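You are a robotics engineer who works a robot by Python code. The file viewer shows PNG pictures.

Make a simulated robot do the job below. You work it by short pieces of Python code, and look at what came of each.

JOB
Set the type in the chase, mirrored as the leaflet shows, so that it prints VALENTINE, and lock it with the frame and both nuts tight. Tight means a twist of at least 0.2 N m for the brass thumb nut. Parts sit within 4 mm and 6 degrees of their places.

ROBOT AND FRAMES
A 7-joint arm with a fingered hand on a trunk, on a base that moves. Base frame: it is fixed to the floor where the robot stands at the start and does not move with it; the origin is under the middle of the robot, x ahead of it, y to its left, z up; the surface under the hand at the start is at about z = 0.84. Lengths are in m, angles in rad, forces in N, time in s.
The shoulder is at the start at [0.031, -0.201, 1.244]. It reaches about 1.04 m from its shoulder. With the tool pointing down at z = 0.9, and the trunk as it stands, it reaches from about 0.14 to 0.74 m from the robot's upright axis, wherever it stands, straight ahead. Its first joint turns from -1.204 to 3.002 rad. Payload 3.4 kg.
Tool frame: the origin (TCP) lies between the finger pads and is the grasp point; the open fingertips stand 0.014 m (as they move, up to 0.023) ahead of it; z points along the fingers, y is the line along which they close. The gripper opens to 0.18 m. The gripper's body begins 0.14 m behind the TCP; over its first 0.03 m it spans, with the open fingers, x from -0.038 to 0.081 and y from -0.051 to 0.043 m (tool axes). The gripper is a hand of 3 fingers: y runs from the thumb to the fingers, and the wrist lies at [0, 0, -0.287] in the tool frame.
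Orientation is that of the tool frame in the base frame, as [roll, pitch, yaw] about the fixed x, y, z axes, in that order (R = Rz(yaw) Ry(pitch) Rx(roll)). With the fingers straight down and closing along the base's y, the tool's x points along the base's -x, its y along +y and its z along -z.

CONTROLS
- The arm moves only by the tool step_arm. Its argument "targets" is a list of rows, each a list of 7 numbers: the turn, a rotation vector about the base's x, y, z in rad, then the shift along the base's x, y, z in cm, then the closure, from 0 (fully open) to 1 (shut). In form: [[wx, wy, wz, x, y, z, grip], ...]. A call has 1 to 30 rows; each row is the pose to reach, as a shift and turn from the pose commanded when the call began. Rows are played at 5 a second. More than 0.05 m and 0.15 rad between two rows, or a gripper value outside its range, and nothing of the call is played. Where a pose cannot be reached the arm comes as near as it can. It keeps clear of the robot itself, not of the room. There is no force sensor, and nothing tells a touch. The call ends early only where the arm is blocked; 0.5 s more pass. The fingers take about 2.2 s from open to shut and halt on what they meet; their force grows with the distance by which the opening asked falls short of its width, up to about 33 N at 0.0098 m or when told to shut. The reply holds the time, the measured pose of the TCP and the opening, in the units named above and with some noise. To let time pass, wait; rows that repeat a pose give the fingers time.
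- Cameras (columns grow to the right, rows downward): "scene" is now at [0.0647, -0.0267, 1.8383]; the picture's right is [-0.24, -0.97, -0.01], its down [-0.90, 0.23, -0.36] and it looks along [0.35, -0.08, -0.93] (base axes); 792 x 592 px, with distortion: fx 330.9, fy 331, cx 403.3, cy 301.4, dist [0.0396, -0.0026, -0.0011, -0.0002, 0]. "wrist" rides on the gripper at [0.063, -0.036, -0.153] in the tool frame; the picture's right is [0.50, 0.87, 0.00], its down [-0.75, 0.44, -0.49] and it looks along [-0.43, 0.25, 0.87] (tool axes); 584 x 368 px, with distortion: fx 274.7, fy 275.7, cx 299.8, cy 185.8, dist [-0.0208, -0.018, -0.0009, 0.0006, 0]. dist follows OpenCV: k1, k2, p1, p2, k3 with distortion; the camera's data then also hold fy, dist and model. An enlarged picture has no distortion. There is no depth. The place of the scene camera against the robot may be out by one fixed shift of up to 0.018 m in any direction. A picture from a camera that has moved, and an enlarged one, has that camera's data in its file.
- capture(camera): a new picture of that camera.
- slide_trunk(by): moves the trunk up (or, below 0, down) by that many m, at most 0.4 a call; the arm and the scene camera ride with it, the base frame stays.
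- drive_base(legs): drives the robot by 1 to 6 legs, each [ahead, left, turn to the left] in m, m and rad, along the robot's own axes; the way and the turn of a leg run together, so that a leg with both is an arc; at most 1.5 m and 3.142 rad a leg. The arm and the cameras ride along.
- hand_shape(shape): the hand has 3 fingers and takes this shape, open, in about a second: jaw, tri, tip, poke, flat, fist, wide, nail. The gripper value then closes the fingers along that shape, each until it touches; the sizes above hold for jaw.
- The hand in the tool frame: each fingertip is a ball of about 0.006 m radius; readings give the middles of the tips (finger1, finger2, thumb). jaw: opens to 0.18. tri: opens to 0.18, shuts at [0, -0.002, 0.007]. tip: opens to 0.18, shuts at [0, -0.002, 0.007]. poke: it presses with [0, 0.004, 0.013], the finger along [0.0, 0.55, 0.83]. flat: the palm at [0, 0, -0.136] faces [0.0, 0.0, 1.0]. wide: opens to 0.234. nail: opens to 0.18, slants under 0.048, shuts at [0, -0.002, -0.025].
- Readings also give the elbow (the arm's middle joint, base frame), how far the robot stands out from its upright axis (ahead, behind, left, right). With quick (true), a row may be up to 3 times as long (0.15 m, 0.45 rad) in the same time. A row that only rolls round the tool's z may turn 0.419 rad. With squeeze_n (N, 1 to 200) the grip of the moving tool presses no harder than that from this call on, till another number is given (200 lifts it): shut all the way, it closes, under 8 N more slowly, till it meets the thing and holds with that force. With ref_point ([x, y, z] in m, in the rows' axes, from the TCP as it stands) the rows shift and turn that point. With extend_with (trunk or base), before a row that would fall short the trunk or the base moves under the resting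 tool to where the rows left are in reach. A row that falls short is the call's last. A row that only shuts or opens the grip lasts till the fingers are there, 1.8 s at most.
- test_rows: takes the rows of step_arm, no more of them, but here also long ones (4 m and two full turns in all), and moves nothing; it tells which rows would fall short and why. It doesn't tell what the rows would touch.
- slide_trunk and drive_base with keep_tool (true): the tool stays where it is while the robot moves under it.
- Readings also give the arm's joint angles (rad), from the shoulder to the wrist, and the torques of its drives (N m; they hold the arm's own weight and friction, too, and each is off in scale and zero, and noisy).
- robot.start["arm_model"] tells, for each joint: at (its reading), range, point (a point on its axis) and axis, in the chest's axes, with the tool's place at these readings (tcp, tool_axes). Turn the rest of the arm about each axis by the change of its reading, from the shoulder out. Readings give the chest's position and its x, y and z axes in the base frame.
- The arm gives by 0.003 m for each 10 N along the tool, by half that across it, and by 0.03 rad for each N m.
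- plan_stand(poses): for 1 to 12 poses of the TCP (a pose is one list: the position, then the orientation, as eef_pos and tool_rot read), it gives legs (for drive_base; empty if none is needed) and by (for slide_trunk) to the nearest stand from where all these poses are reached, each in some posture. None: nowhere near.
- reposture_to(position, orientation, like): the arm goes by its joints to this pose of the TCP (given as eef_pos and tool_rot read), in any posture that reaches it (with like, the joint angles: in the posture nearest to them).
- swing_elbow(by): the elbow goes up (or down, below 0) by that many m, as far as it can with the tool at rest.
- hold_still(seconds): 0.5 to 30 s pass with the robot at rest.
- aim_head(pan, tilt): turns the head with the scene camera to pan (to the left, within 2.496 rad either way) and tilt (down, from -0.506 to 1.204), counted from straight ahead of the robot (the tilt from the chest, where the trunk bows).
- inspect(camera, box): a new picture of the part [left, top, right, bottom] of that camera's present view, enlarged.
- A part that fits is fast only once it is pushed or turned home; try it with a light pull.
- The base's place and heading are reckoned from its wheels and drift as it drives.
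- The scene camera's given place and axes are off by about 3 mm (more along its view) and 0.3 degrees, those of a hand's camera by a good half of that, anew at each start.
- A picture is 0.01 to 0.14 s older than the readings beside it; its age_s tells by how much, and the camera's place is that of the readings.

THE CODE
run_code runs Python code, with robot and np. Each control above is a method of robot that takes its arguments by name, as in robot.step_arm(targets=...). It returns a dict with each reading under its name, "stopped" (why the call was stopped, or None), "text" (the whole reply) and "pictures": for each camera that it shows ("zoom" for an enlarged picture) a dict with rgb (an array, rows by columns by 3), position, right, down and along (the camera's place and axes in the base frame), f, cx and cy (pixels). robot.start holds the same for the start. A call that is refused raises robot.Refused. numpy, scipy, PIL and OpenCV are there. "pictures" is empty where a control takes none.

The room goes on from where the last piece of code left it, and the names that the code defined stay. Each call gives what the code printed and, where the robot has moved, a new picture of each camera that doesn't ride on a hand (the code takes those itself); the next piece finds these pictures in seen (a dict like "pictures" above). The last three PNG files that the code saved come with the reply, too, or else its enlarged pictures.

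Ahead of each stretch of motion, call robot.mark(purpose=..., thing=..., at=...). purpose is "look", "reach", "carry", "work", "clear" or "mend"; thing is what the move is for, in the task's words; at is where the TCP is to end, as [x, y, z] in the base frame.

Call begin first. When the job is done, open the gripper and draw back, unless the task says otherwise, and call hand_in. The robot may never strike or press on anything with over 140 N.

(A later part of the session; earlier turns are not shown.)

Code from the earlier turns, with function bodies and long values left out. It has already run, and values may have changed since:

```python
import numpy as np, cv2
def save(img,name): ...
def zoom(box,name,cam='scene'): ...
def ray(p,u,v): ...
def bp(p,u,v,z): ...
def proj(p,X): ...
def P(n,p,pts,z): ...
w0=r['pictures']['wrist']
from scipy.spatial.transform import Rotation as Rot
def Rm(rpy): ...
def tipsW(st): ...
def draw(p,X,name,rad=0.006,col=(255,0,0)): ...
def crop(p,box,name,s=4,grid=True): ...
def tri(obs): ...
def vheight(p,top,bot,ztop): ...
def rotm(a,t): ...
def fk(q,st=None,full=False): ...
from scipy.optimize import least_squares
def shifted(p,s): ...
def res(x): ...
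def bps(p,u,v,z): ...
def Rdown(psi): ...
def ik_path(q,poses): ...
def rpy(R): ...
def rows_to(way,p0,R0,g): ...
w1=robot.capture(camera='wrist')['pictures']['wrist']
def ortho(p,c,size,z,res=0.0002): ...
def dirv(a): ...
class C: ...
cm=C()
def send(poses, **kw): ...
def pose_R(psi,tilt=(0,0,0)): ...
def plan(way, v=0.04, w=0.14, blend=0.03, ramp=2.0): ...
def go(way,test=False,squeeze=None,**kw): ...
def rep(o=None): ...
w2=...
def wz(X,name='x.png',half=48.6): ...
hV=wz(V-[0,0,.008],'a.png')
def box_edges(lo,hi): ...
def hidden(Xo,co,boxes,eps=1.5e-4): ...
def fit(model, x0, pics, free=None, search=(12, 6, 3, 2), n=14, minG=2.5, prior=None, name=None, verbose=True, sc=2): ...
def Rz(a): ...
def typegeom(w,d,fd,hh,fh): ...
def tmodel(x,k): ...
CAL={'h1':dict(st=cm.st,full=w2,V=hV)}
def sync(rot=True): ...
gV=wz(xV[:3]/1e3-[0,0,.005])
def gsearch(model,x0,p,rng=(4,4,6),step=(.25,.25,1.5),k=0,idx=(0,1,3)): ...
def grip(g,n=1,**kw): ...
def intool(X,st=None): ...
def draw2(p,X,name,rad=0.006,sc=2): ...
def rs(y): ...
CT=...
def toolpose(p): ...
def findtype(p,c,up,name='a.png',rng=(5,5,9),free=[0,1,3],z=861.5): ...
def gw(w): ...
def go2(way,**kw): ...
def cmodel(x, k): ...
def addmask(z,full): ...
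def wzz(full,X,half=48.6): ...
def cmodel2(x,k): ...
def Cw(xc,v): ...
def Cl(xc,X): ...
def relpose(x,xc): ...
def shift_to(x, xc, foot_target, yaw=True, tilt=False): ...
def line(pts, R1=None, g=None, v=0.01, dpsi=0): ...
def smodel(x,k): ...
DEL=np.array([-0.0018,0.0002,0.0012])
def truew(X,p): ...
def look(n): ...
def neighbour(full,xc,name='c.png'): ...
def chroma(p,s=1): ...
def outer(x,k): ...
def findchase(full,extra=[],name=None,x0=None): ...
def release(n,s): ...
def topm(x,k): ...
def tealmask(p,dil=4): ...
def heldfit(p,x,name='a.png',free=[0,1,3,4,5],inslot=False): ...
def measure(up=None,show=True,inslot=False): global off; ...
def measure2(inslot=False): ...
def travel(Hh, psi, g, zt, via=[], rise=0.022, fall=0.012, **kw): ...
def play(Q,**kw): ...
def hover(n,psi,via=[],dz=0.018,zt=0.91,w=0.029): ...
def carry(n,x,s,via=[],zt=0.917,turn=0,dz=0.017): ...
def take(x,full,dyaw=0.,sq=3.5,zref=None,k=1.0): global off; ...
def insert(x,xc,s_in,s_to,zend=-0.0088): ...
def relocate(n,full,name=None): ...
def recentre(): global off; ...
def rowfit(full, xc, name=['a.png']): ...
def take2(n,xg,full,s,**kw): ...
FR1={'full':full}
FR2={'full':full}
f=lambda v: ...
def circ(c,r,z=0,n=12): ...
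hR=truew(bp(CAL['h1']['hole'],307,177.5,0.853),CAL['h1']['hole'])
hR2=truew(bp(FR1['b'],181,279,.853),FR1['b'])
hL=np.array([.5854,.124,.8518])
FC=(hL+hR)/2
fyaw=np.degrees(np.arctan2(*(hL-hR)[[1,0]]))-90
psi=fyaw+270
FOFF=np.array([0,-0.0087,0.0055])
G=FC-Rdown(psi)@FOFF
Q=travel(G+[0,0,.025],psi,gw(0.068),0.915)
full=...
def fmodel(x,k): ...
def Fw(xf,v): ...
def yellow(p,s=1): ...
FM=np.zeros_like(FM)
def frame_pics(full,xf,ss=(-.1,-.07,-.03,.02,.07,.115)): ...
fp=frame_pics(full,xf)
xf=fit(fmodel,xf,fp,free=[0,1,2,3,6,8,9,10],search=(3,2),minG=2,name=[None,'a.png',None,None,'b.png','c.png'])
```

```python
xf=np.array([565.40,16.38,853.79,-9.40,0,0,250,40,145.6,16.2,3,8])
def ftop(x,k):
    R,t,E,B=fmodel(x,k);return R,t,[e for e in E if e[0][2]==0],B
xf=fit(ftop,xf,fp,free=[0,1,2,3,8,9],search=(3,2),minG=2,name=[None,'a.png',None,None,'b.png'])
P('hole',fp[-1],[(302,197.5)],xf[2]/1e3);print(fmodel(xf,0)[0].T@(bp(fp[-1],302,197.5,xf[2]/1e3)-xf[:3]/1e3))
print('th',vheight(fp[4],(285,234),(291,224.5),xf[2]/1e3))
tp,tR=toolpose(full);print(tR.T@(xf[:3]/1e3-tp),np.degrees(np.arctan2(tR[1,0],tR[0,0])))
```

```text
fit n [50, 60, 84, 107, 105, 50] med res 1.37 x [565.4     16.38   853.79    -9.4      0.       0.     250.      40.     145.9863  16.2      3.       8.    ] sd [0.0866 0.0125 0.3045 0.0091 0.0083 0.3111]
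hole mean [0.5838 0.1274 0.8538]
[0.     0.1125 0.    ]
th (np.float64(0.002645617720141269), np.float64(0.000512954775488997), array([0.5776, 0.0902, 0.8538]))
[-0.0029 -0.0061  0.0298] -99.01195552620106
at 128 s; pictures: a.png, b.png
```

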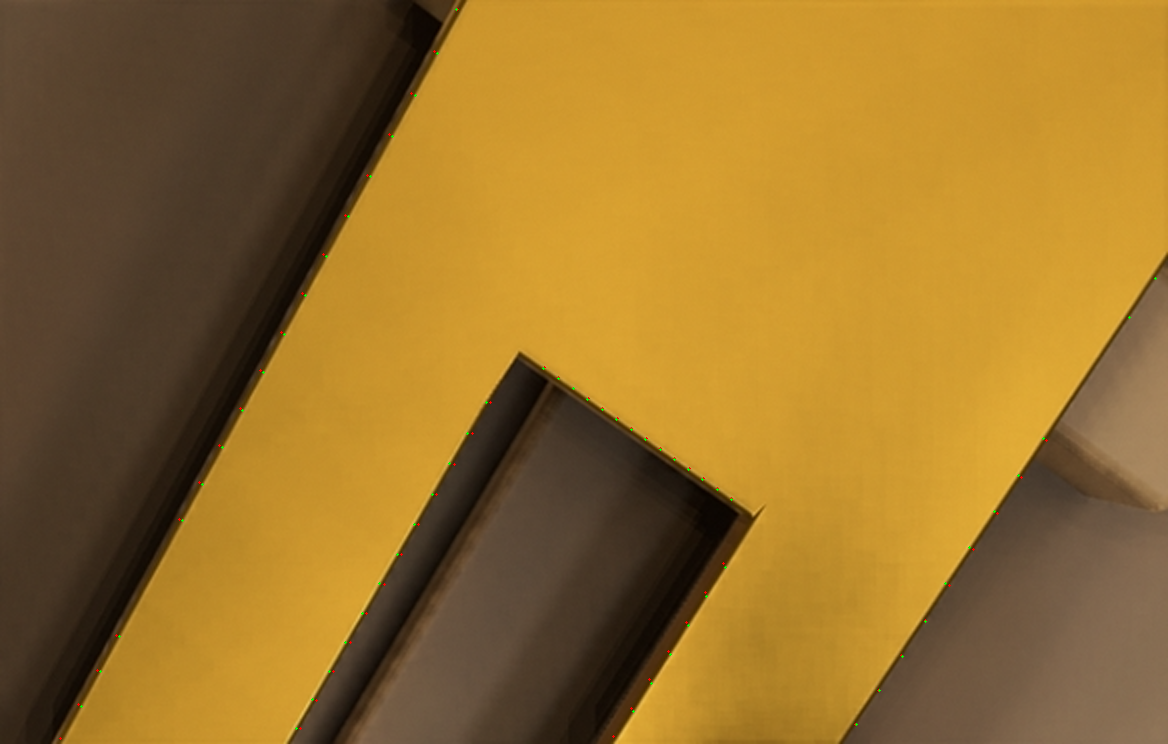

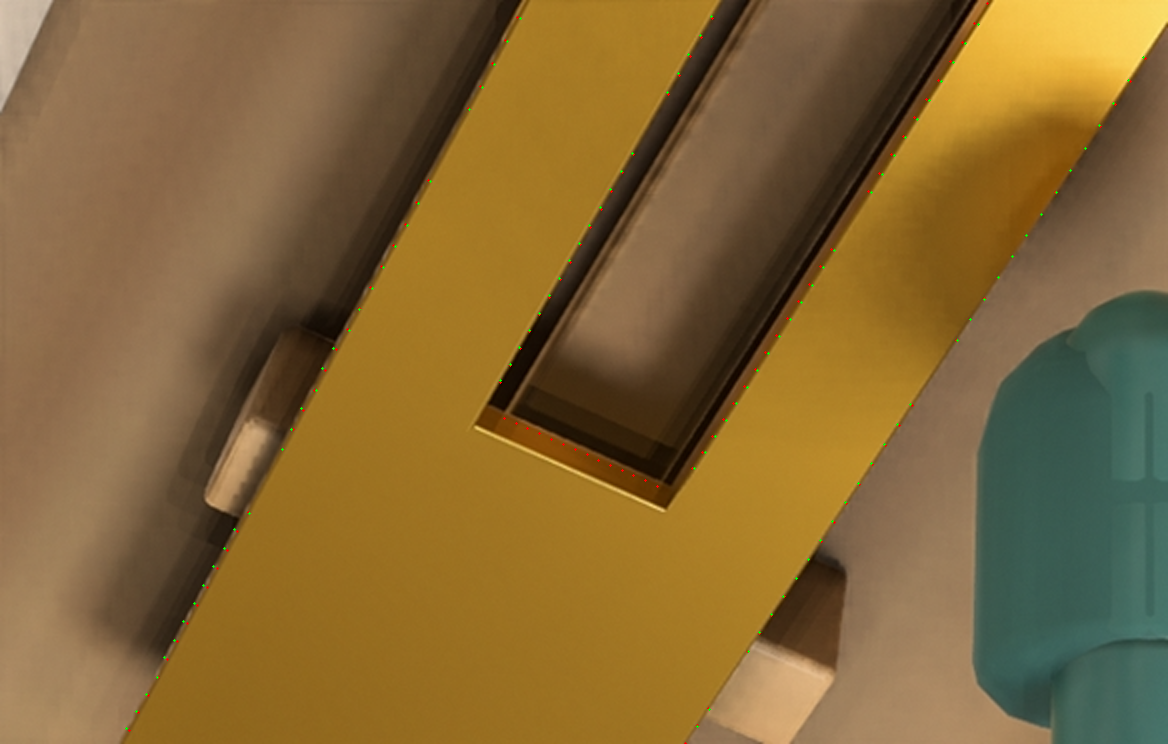

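```python
z=0.8538
c1=[bp(fp[1],259.7,175.3,z),bp(fp[1],381.2,253.2,z)];c2=[bp(fp[4],236.7,213.7,z),bp(fp[4],332.2,255.2,z)];h=bp(fp[5],302,197.5,z)
m1=np.mean(c1,0);m2=np.mean(c2,0);cc=(m1+m2)/2;print('wl',np.linalg.norm(m1-m2),'ww',np.linalg.norm(c1[0]-c1[1]),np.linalg.norm(c2[0]-c2[1]),'hole',np.linalg.norm(h-cc),'end',np.linalg.norm(bp(fp[5],268,252.5,z)-cc))
k=0.110/np.linalg.norm(h-cc);o=full['position'];cc2=o+(cc-o)*k;print(k,cc2)
xf=np.r_[cc2*1e3,-9.4,0,0,250,40*k,np.linalg.norm(m1-m2)*k*1e3,16.2*k,2.8,8]
_ls=least_squares
xf=fit(ftop,xf,fp,free=[0,1,3,6,7,8,9],search=(4,3,2),minG=2,name=[None,'a.png',None,None,'b.png','c.png'])
print(fmodel(xf,0)[0].T@(bp(fp[-1],302,197.5,xf[2]/1e3)-xf[:3]/1e3))
```

```text
wl 0.14821551982275458 ww 0.016382827579568195 0.01615269434931688 hole 0.11161475626784446 end 0.12621833275991762
0.985532770738938 [0.5658 0.0162 0.8564]
fit n [35, 39, 65, 107, 111, 73] med res 0.17 x [565.7812  16.2367 856.4142  -9.4108   0.       0.     249.6259  39.2159 145.5248  16.3098   2.8      8.    ] sd [0.0061 0.0111 0.0058 0.0676 0.0162 0.0224 0.0151]
[0.0001 0.11   0.    ]
at 128 s; pictures: a.png, b.png, c.png
```

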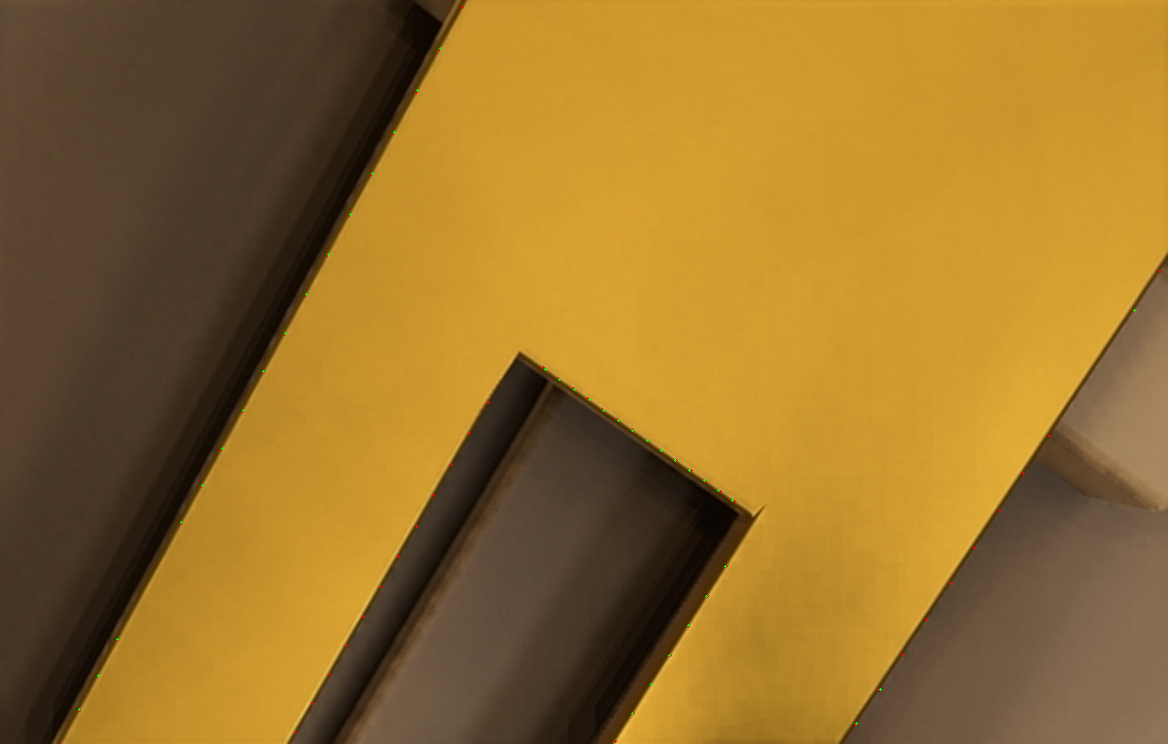

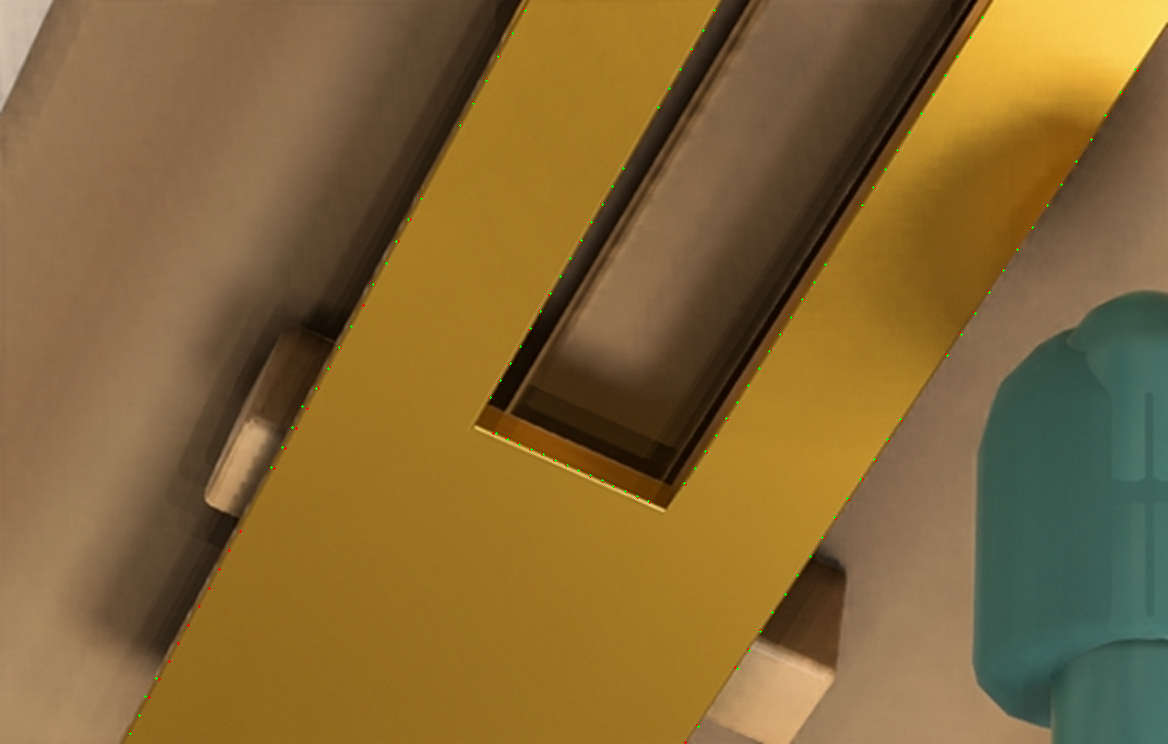

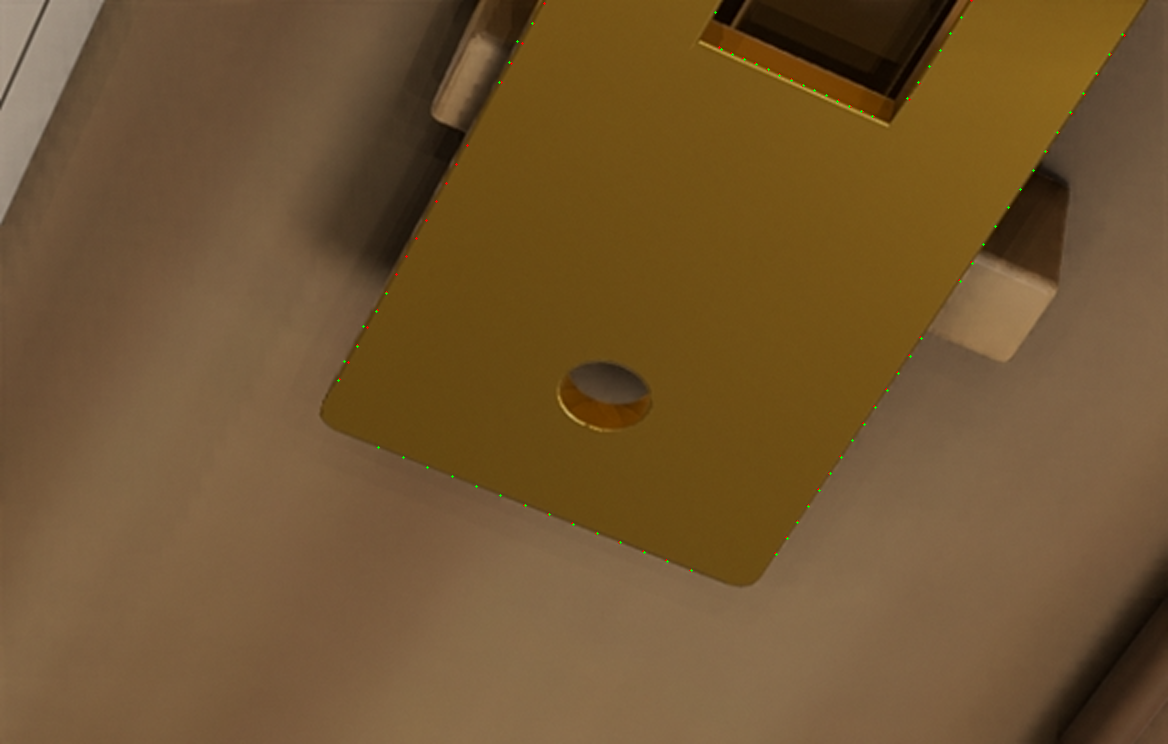

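```python
XF0=xf.copy()
tp,tR=toolpose(full);psi_now=np.degrees(np.arctan2(tR[1,0],tR[0,0]));dp=(xf[3]+270-psi_now+180)%360-180
dR=Rz(dp);d=xf[:3]/1e3-dR@tR@np.array([0,-0.0083,0.0052])-tp;print(d,dp)
G=cm.p+d;R1=dR@cm.R
send([(cm.p+d*[1,1,.25],R1,cm.g),(cm.p+d*[1,1,.7],R1,cm.g),(G,R1,cm.g),(G,R1,cm.g),(G,R1,gw(0.046))],squeeze_n=12);cm.psi+=dp;rep()
def findframe(full,x0,name=[None,'a.png',None,None,None,'b.png'],free=[0,1,2,3,4,5]):
    fp=frame_pics(full,x0,ss=(-.08,-.055,-.02,.02,.07,.11))
    x=fit(fmodel,x0,[yellow(p,.25) for p in fp],free=[0,1,3],search=(8,5),minG=25,verbose=False)
    x=fit(fmodel,x,[yellow(p,.5) for p in fp],free=[0,1,2,3,4],search=(8,5,3),minG=20,verbose=False)
    x=fit(fmodel,x,[yellow(p) for p in fp],free=free,search=(5,3),minG=15,verbose=False)
    return fit(ftop,x,fp,free=free,search=(4,3,2),minG=2,name=name),fp
full=robot.capture(camera='wrist')['pictures']['wrist'];save(full['rgb'],'c.png')
xf,fp=findframe(full,XF0,name=[None,None,'a.png',None,None,'b.png'])
tp,tR=toolpose(full);foff=tR.T@(xf[:3]/1e3-tp);fRot=tR.T@fmodel(xf,0)[0];print(foff*1e3)
```

```text
[-0.0015  0.0032 -0.0219] -0.39886868319013047
t 130.5 pos [0.5579 0.0171 0.8607] err mm [-0.4 -1.5  0.1] rot err deg [0.34 0.33 0.18] w 0.0248
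  tips [[0.0081, 0.0064, 0.0044], [-0.009, 0.0059, 0.0055], [-0.0001, -0.0155, 0.0048]] q [1.414, 0.485, -1.503, 1.34, 1.414, -1.511, -2.129] tau [25.28, 0.28, 9.41, 0.71, -0.81, 0.11, -0.09] elbow [0.2498, -0.1846, 1.1782] chest [-0.1163, 0.1641, 1.2458]
fit n [35, 56, 42, 59, 71, 22] med res 0.25 x [562.6581  16.2069 851.6322  -7.772   -2.1107 -16.7569 249.6259  39.2159 145.5248  16.3098   2.8      8.    ] sd [0.0245 0.0258 0.1277 0.0223 0.0849 0.1116]
[-0.866  -5.7425  9.4649]
at 131 s; pictures: scene, c.png, a.png, b.png
```

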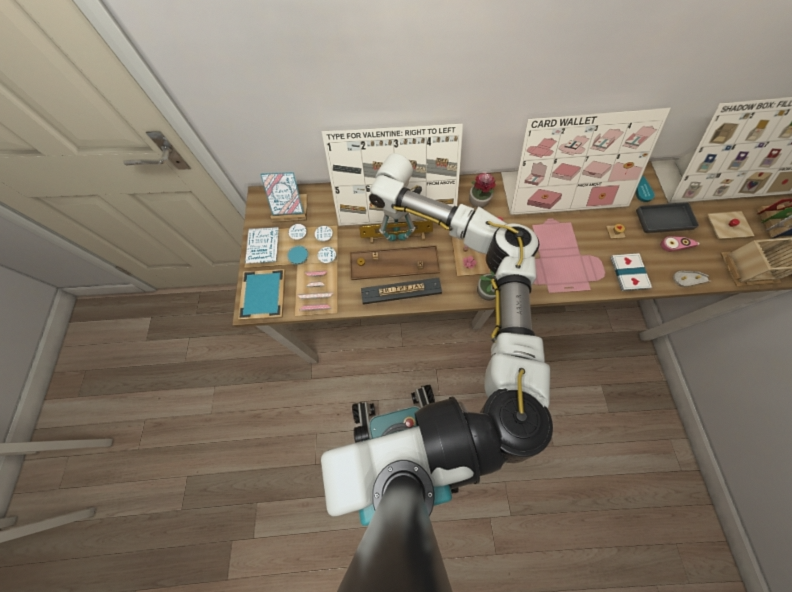

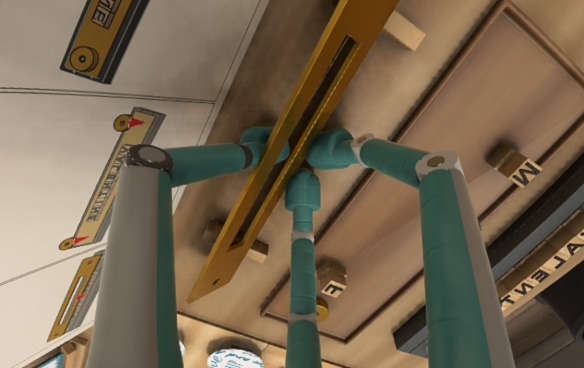

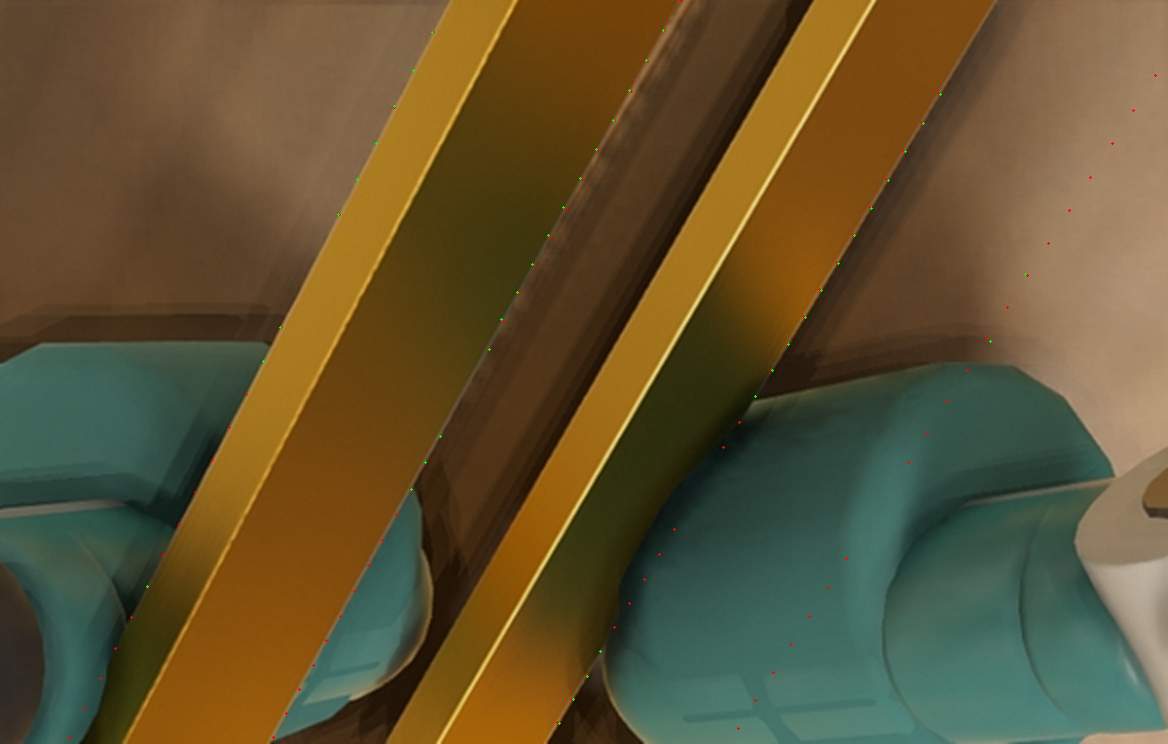

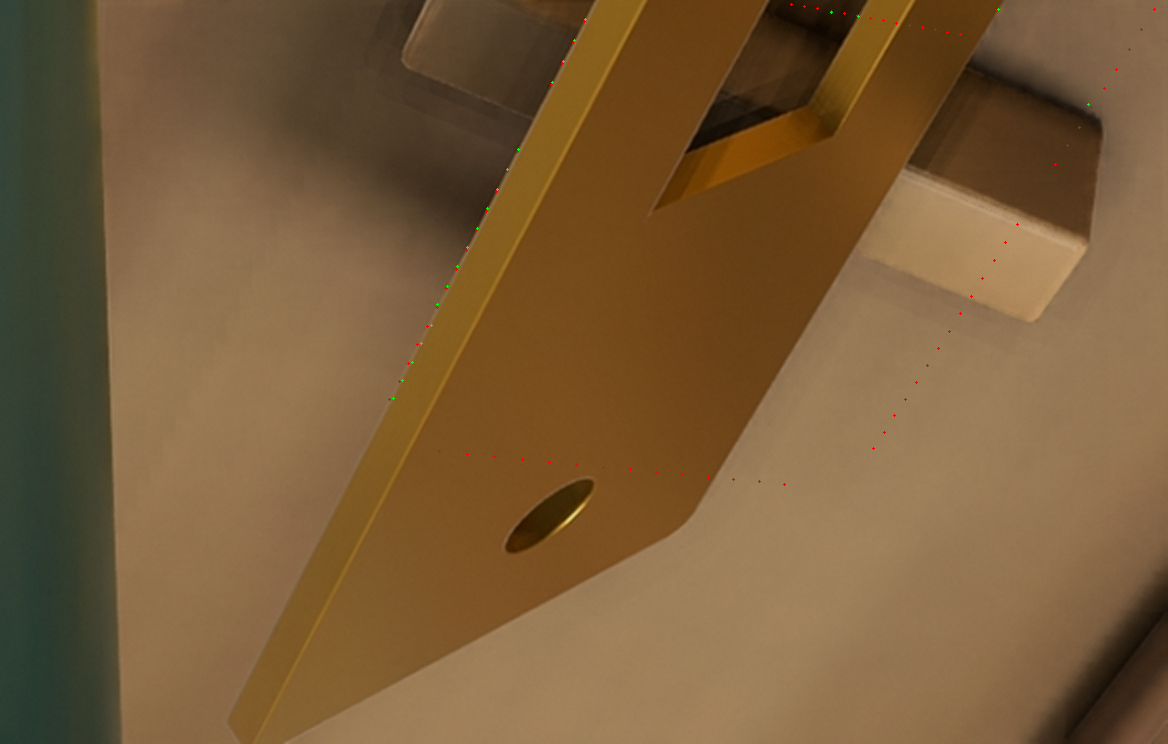

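```python
L_,W_,wl_,ww_=XF0[6:10]/1e3
O=np.array([[0,.11,0],[ww_/2,wl_/2,0],[-ww_/2,wl_/2,0],[-W_/2+.0005,L_/2-.0005,0]]);I_=np.array([(550,516),(650,215),(833,137),(688,527)])/2
def rs(y):
    R,t,_,_=fmodel(np.r_[y,XF0[6:]],0)
    return np.r_[(proj(fp[5],O@R.T+t)-I_).ravel(),(proj(full,np.array([[ww_/2,-wl_/2,0],[-ww_/2,-wl_/2,0]])@R.T+t)-[[347,34],[360,41]]).ravel()*2]
so=least_squares(rs,[565,16,870,-9,0,-55]);print(so.x,so.fun)
xt=fit(ftop,np.r_[so.x,XF0[6:]],fp,free=[0,1,2,3,4,5],search=(5,3,2),minG=2,name=[None,None,'a.png'])
R_,t_,_,_=fmodel(xt,0)
for n,v in dict(near=[-W_/2,0,0],nearb=[-W_/2,0,-.0028],far=[W_/2,0,0],farb=[W_/2,0,-.0028]).items(): print(n,tR.T@(t_+R_@np.array(v)-tp)*1e3)
print('roll',np.degrees(np.arcsin(R_[2,0])))
s_=zoom([355,195,445,255],'b.png')
pl=wzz(full,tp+tR@[0,-.03,0],90);save(pl['rgb'],'c.png')
# leaflet foot and stick ends in the tool frame
print('leaflet',[tR.T@(bp(full,u,v,.839)-tp)*1e3 for u,v in[(268,2),(222,105)]])
print('stick',[tR.T@(bp(fp[5],u/2,v/2,.8536)-tp)*1e3 for u,v in[(1086,250),(1033,321),(405,62)]])
```

```text
[568.8623  16.0432 870.7381  -7.2494  -6.8835 -50.4628] [ 1.1241  0.603  -0.3983  0.6041  1.1413 -0.3695 -1.6471 -0.9447 -1.3477 -3.9719  0.8486  4.3368]
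fit n [55, 65, 66, 85, 115, 95] med res 0.24 x [568.5787  16.2879 869.829   -7.6275  -6.871  -50.2291 249.6259  39.2159 145.5248  16.3098   2.8      8.    ] sd [0.0139 0.0124 0.0781 0.0284 0.0282 0.0222]
near [-1.5659  0.8625  6.4958]
nearb [-1.6048 -1.3177  8.2523]
far [ -2.3259 -23.7281 -24.0428]
farb [ -2.3648 -25.9083 -22.2863]
roll 50.69656299377746
leaflet [array([ 64.4449, -57.82  ,  21.4218]), array([  1.8671, -58.1952,  21.6702])]
stick [array([-84.6866,  18.3958,   8.0253]), array([-93.2352,  18.18  ,   8.0579]), array([-92.5746, -32.0388,   7.6566])]
at 131 s; pictures: a.png, b.png, c.png
```

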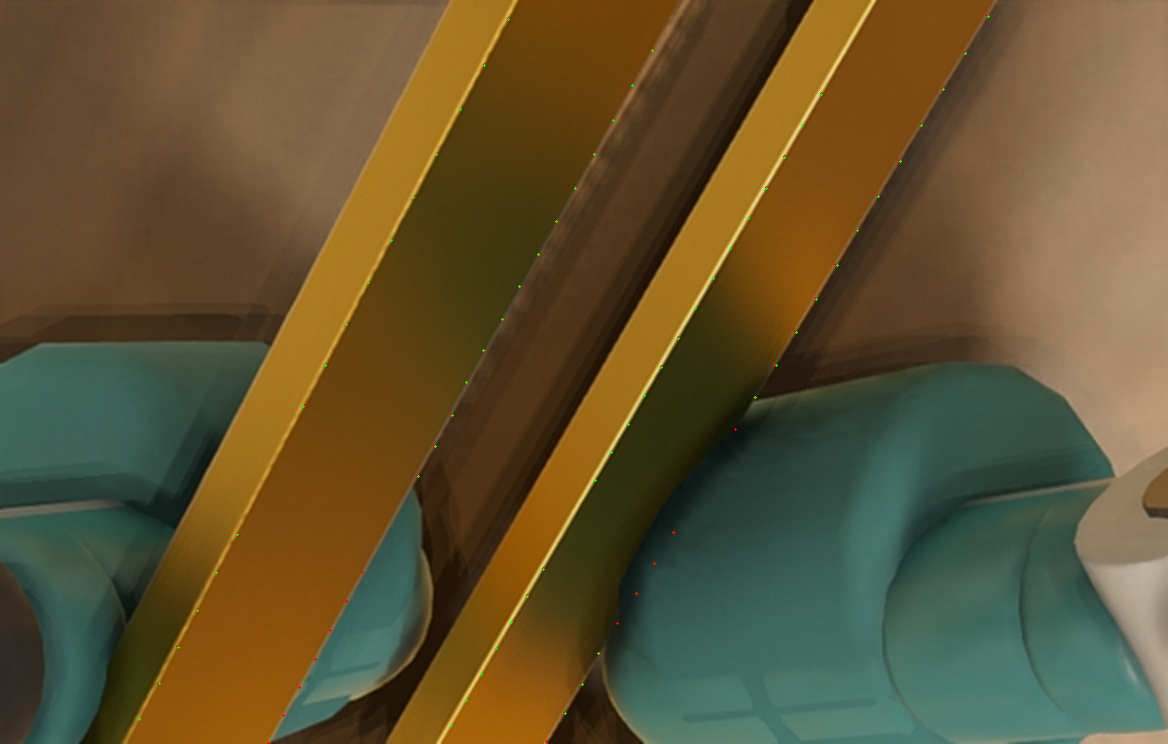

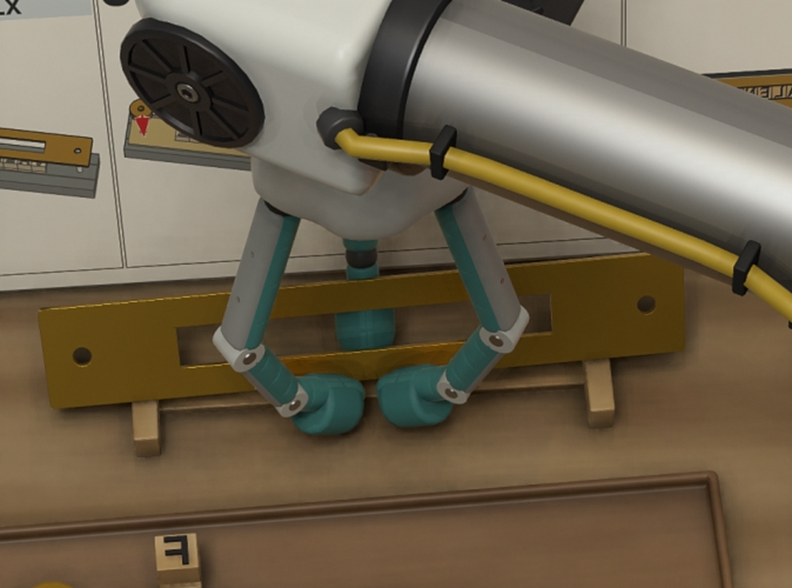

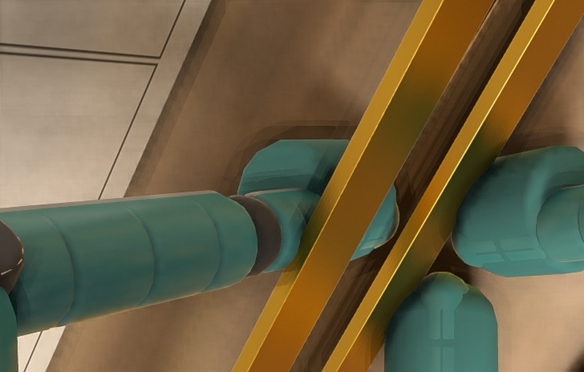

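```python
robot.mark(purpose='mend',thing='frame',at=[float(cm.p[0]+.010),float(cm.p[1]-.0015),float(cm.p[2])])
B0=cm.p.copy();yt=cm.R[:,1].copy();TP0=tp.copy();TR0=tR.copy()
send([(B0-yt*.0015,cm.R,cm.g)],squeeze_n=7);rep()
def tilted(x0,roll):
    # plate pose turned about its near lower edge
    R,t,_,_=fmodel(x0,0);e=t+R@[-W_/2,0,-.0028];Rn=Rz(-9.2)@Rot.from_euler('y',-roll,degrees=True).as_matrix()
    return e-Rn@[-W_/2,0,-.0028],Rn
def setpose(x,t,R,yaw):
    x=x.copy();x[:3]=t*1e3
    def rs(y): return Rot.from_matrix(fmodel(np.r_[0,0,0,y,x[6:]],0)[0]@R.T).as_rotvec()
    x[3:6]=least_squares(rs,[yaw,0,0]).x;return x
full=robot.capture(camera='wrist')['pictures']['wrist'];save(full['rgb'],'a.png');s_=zoom([355,195,445,255],'b.png')
```

```text
t 131.3 pos [0.5599 0.0178 0.8603] err mm [ 0.1 -0.6 -0.3] rot err deg [0.35 0.38 0.18] w 0.0212
  tips [[0.0121, 0.0068, 0.006], [-0.012, 0.0071, 0.0064], [-0.0003, -0.0172, 0.0072]] q [1.414, 0.48, -1.503, 1.332, 1.414, -1.511, -2.135] tau [26.76, 0.32, 9.65, 1.17, -0.72, 0.02, -0.04] elbow [0.2491, -0.1806, 1.1782] chest [-0.1161, 0.1641, 1.2457]
at 131 s; pictures: scene, a.png, b.png
```

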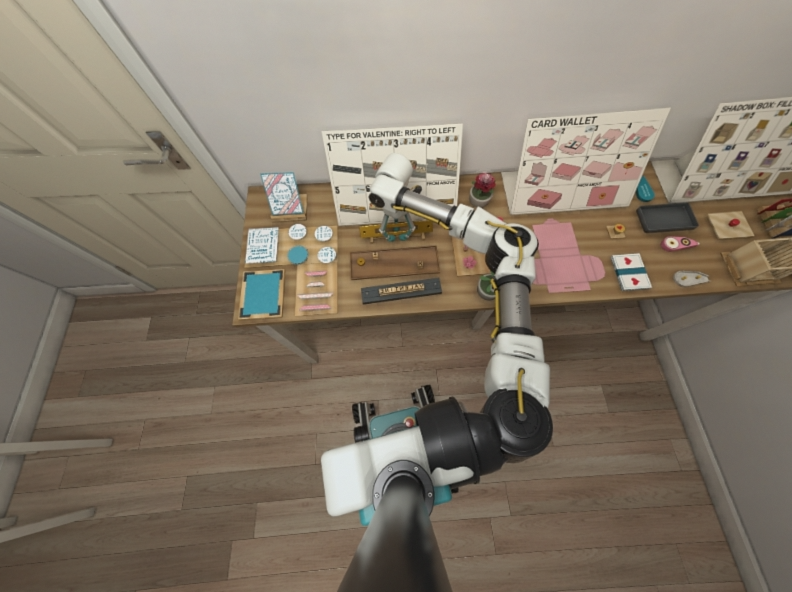

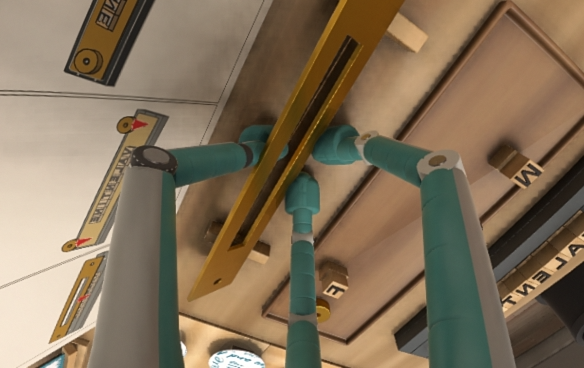

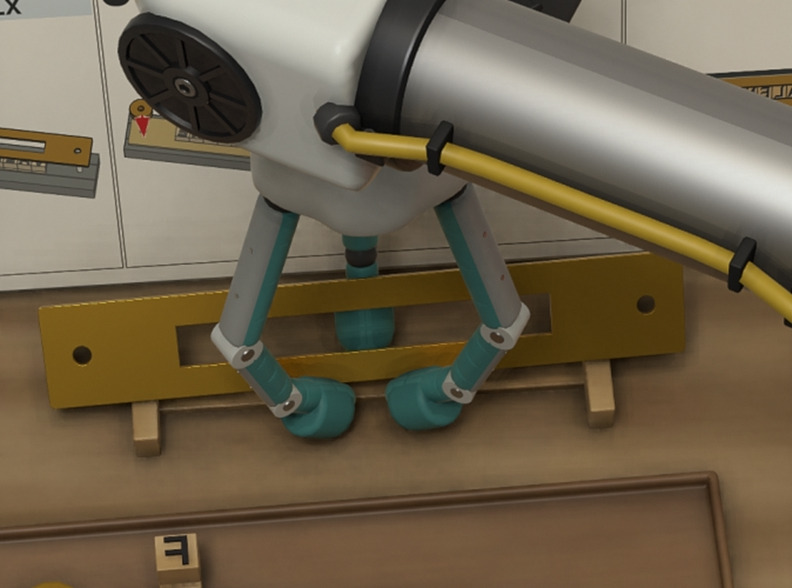

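```python
send([(B0-yt*.003,cm.R,gw(0.050))]);rep()
full=robot.capture(camera='wrist')['pictures']['wrist'];save(full['rgb'],'a.png');s_=zoom([355,195,445,255],'b.png')
tp,tR=toolpose(full);pl=wzz(full,tp+tR@[0,-.025,0.005],70);save(pl['rgb'],'c.png')
```

```text
t 132.9 pos [0.5613 0.0181 0.8606] err mm [ 0.1 -0.   0. ] rot err deg [0.34 0.33 0.18] w 0.0429
  tips [[0.0173, 0.0124, 0.0062], [-0.0177, 0.0124, 0.006], [0.0004, -0.0285, 0.0064]] q [1.415, 0.476, -1.501, 1.326, 1.414, -1.511, -2.136] tau [26.97, 1.44, 10.25, 0.87, -0.8, 0.04, -0.09] elbow [0.2492, -0.1804, 1.1787] chest [-0.1159, 0.1641, 1.2457]
at 133 s; pictures: scene, a.png, b.png, c.png
```

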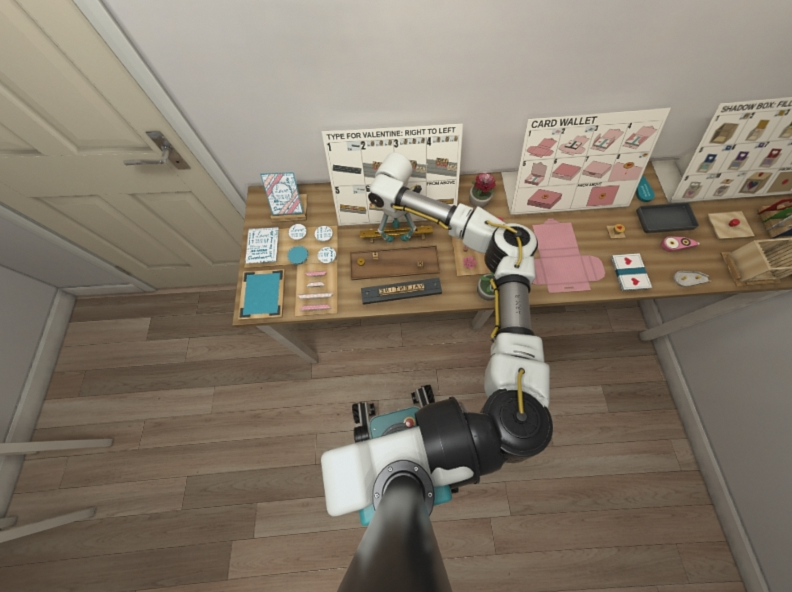

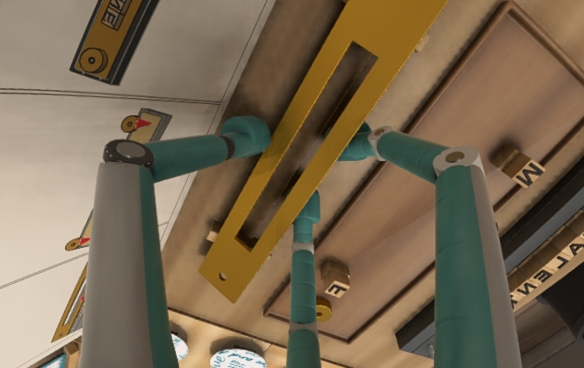

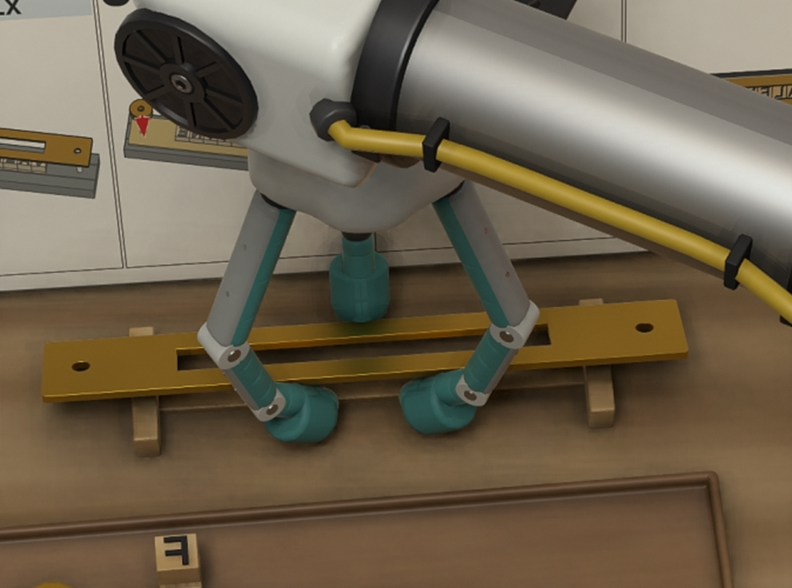

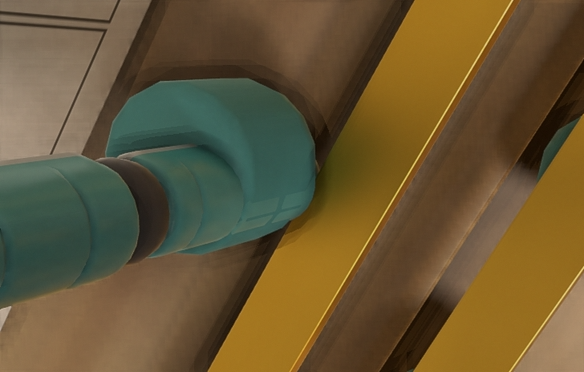

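```python
def tealpts(p,box):
    im=p['rgb'].astype(float);s=4
    x0,y0,x1,y1=box;sub=cv2.resize(im[y0:y1,x0:x1],None,fx=s,fy=s,interpolation=cv2.INTER_CUBIC)
    m=((sub[...,1]-sub[...,0])/(sub.sum(2)+10)>0.02).astype(np.uint8);m=cv2.morphologyEx(m,cv2.MORPH_OPEN,np.ones((7,7),np.uint8))
    cs=cv2.findContours(m,cv2.RETR_EXTERNAL,cv2.CHAIN_APPROX_NONE)[0];c=max(cs,key=len)[:,0]
    return (c+.5)/s-.5+[x0,y0]
def camdirs(p,uv):
    D=np.array([ray(p,u,v)[1] for u,v in uv]);return D@np.array([p['right'],p['down'],p['along']]).T
Bc=np.array([CT['right'],CT['down'],CT['along']])
def gap(p,boxL,boxR,tips):
    tips=np.array(tips);mid=Bc@((tips[0]+tips[2])/2-CT['pos']);n=mid/np.linalg.norm(mid)
    dl=camdirs(p,tealpts(p,boxL));dr=camdirs(p,tealpts(p,boxR))
    al=np.arctan2(dl[:,0],dl@n).max();ar=np.arctan2(dr[:,0],dr@n).min()
    return al,ar,np.linalg.norm((tips[0]-tips[2])[:2]),np.linalg.norm(mid)
data=[gap(w0,(135,60,175,100),(430,60,470,100),[[.0829,.0478,.007],[0,0,0],[0,-.0959,.007]]),gap(w1,(135,60,175,100),(430,60,470,100),[[.0829,.0478,.007],[0,0,0],[0,-.0959,.007]])]
def rr(r): return [[.866*r,.5*r,.007],[0,0,0],[0,-r,.007]]
data.append(gap(gV,(150,60,230,170),(420,60,500,170),rr(.0204)))
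data.append(gap(hV,(100,200,200,330),(390,200,500,330),rr(.0204)))
data.append(gap(w2,(255,130,290,160),(310,130,345,160),rr(.0204)))
data.append(gap(FR2['full'],(255,130,288,160),(316,130,345,160),rr(.019)))
data=np.array(data);print(data)
def rs(y):
    dist=data[:,3]+y[0];return (2*(np.arctan(data[:,2]/2/dist)-np.arcsin(y[1]/np.hypot(dist,data[:,2]/2)))-(data[:,1]-data[:,0]))*170
so=least_squares(rs,[0,.0065]);print('extra distance, ball radius',so.x,so.fun)
```

```text
[[-0.4333  0.4407  0.1659  0.1602]
 [-0.4351  0.4393  0.1659  0.1602]
 [-0.062   0.0731  0.0353  0.1698]
 [-0.0613  0.0735  0.0353  0.1698]
 [-0.0644  0.0721  0.0353  0.1698]
 [-0.0538  0.0641  0.0329  0.17  ]]
extra distance, ball radius [0.0032 0.006 ] [ 0.0447 -0.0354 -0.0858 -0.0392 -0.3333  0.4498]
at 133 s; pictures: none, as the robot has not moved
```

```python
CT['pos']=np.array([0.0622,-0.0369,-0.1544]);DEL=np.array([-0.0007,-0.0005,-0.0017])
send([(B0-yt*.0015,cm.R,gw(0.060)),(B0+yt*.0005+[0,0,.001],cm.R,gw(0.071)),(B0+yt*.0005+[0,0,.0035],cm.R,gw(0.071))]);rep()
full=robot.capture(camera='wrist')['pictures']['wrist'];save(full['rgb'],'c.png')
xf,fp=findframe(full,XF0,name=[None,None,'a.png',None,None,'b.png'],free=[0,1,2,3,4])
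tp,tR=toolpose(full);foff=tR.T@(xf[:3]/1e3-tp);print(foff*1e3)
```

```text
t 134.2 pos [0.5587 0.0167 0.8637] err mm [ 0.9 -2.  -0.4] rot err deg [0.34 0.33 0.18] w 0.072
  tips [[0.0362, 0.0211, 0.0082], [-0.0366, 0.0209, 0.0067], [0.0003, -0.0413, 0.0068]] q [1.417, 0.487, -1.497, 1.346, 1.414, -1.518, -2.128] tau [26.31, 0.64, 9.62, 0.92, -0.62, -0.03, -0.08] elbow [0.2518, -0.186, 1.1797] chest [-0.1162, 0.1641, 1.2458]
fit n [50, 74, 85, 106, 96, 63] med res 0.30 x [566.8792  17.045  854.9775  -9.139    0.1274   0.     249.6259  39.2159 145.5248  16.3098   2.8      8.    ] sd [0.012  0.0102 0.0469 0.0125 0.0444]
[-1.5339 -9.6723  6.4743]
at 134 s; pictures: scene, c.png, a.png, b.png
```

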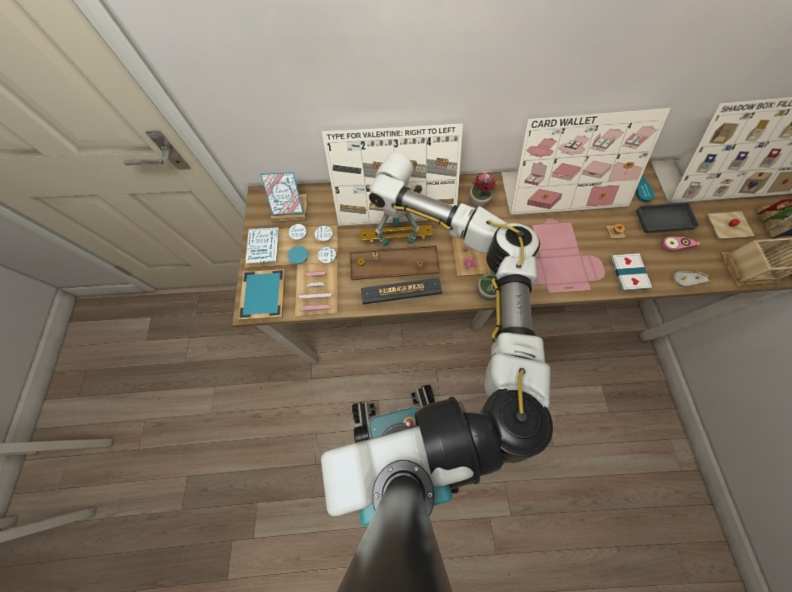

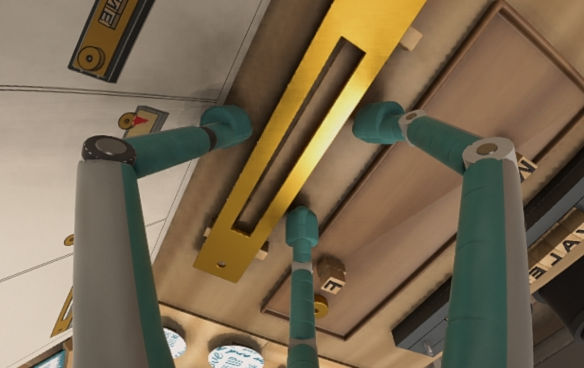

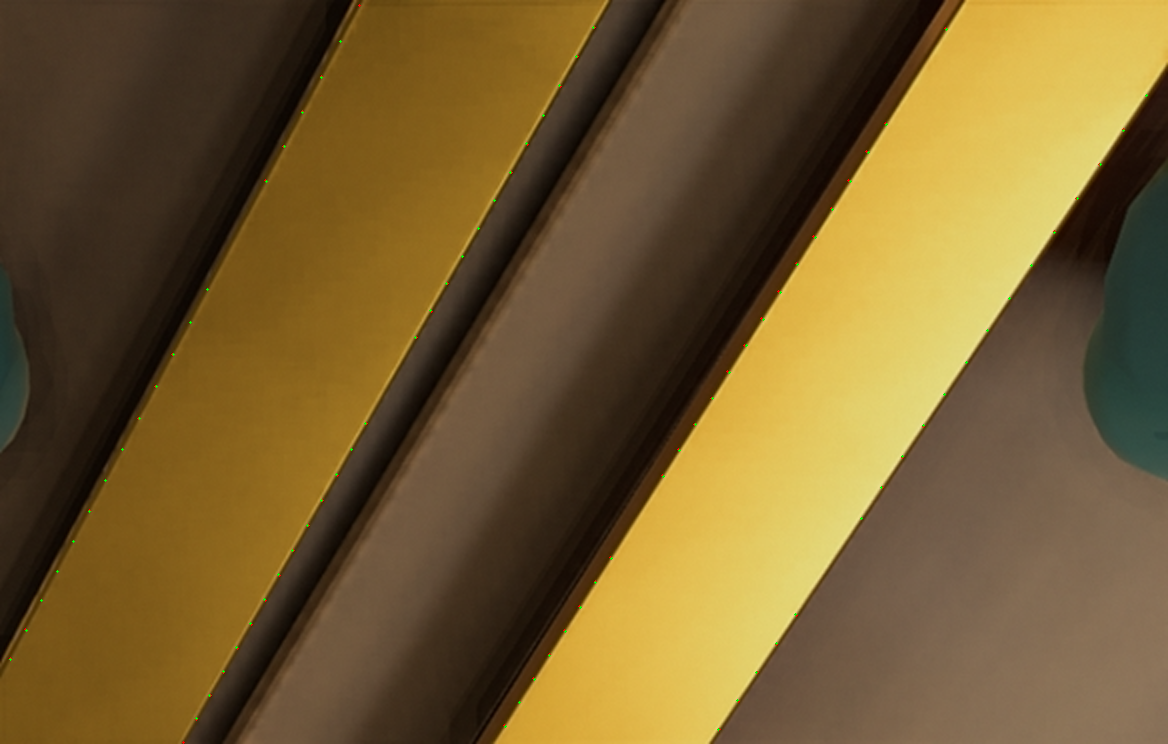

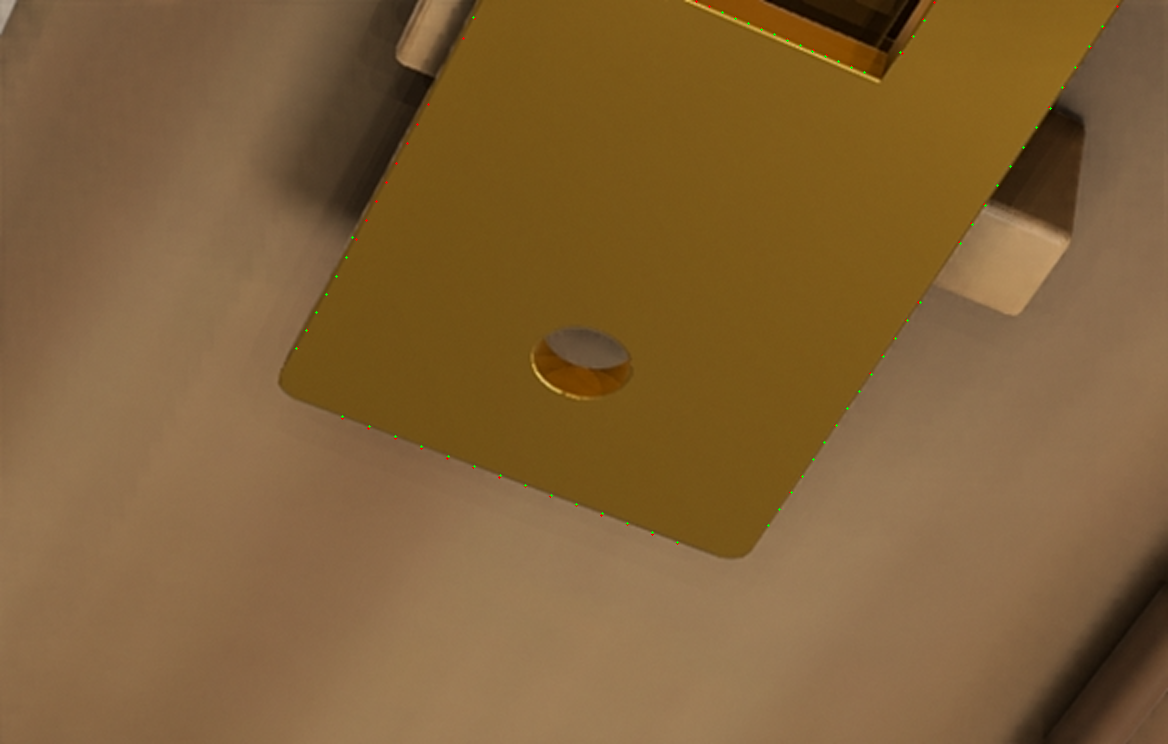

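```python
d=tR@(foff-np.array([0,-0.0083,0.0058]));print(d)
G=cm.p+d
send([(G,cm.R,cm.g),(G,cm.R,gw(0.046))],squeeze_n=5);rep()
full=robot.capture(camera='wrist')['pictures']['wrist'];save(full['rgb'],'c.png')
xf,fp=findframe(full,xf,name=[None,None,'a.png',None,None,'b.png'])
tp,tR=toolpose(full);foff=tR.T@(xf[:3]/1e3-tp);print(foff*1e3)
```

```text
[ 0.0016  0.0013 -0.0007]
t 135.5 pos [0.5595 0.0212 0.8635] err mm [0.1 1.2 0.1] rot err deg [0.34 0.33 0.18] w 0.0515
  tips [[0.0235, 0.0153, 0.0054], [-0.0239, 0.0162, 0.0057], [0.0003, -0.0329, 0.0063]] q [1.417, 0.48, -1.497, 1.337, 1.414, -1.517, -2.129] tau [25.98, 1.2, 9.56, 1.33, -0.79, 0.16, -0.01] elbow [0.2509, -0.1842, 1.1789] chest [-0.1163, 0.1641, 1.2458]
fit n [52, 74, 70, 89, 85, 67] med res 0.34 x [565.6784  16.8376 856.484   -9.1718   0.2037   0.0413 249.6259  39.2159 145.5248  16.3098   2.8      8.    ] sd [0.0118 0.0115 0.062  0.0121 0.0694 0.1313]
[ 0.8533 -7.9833  5.9067]
at 136 s; pictures: scene, c.png, a.png, b.png
```

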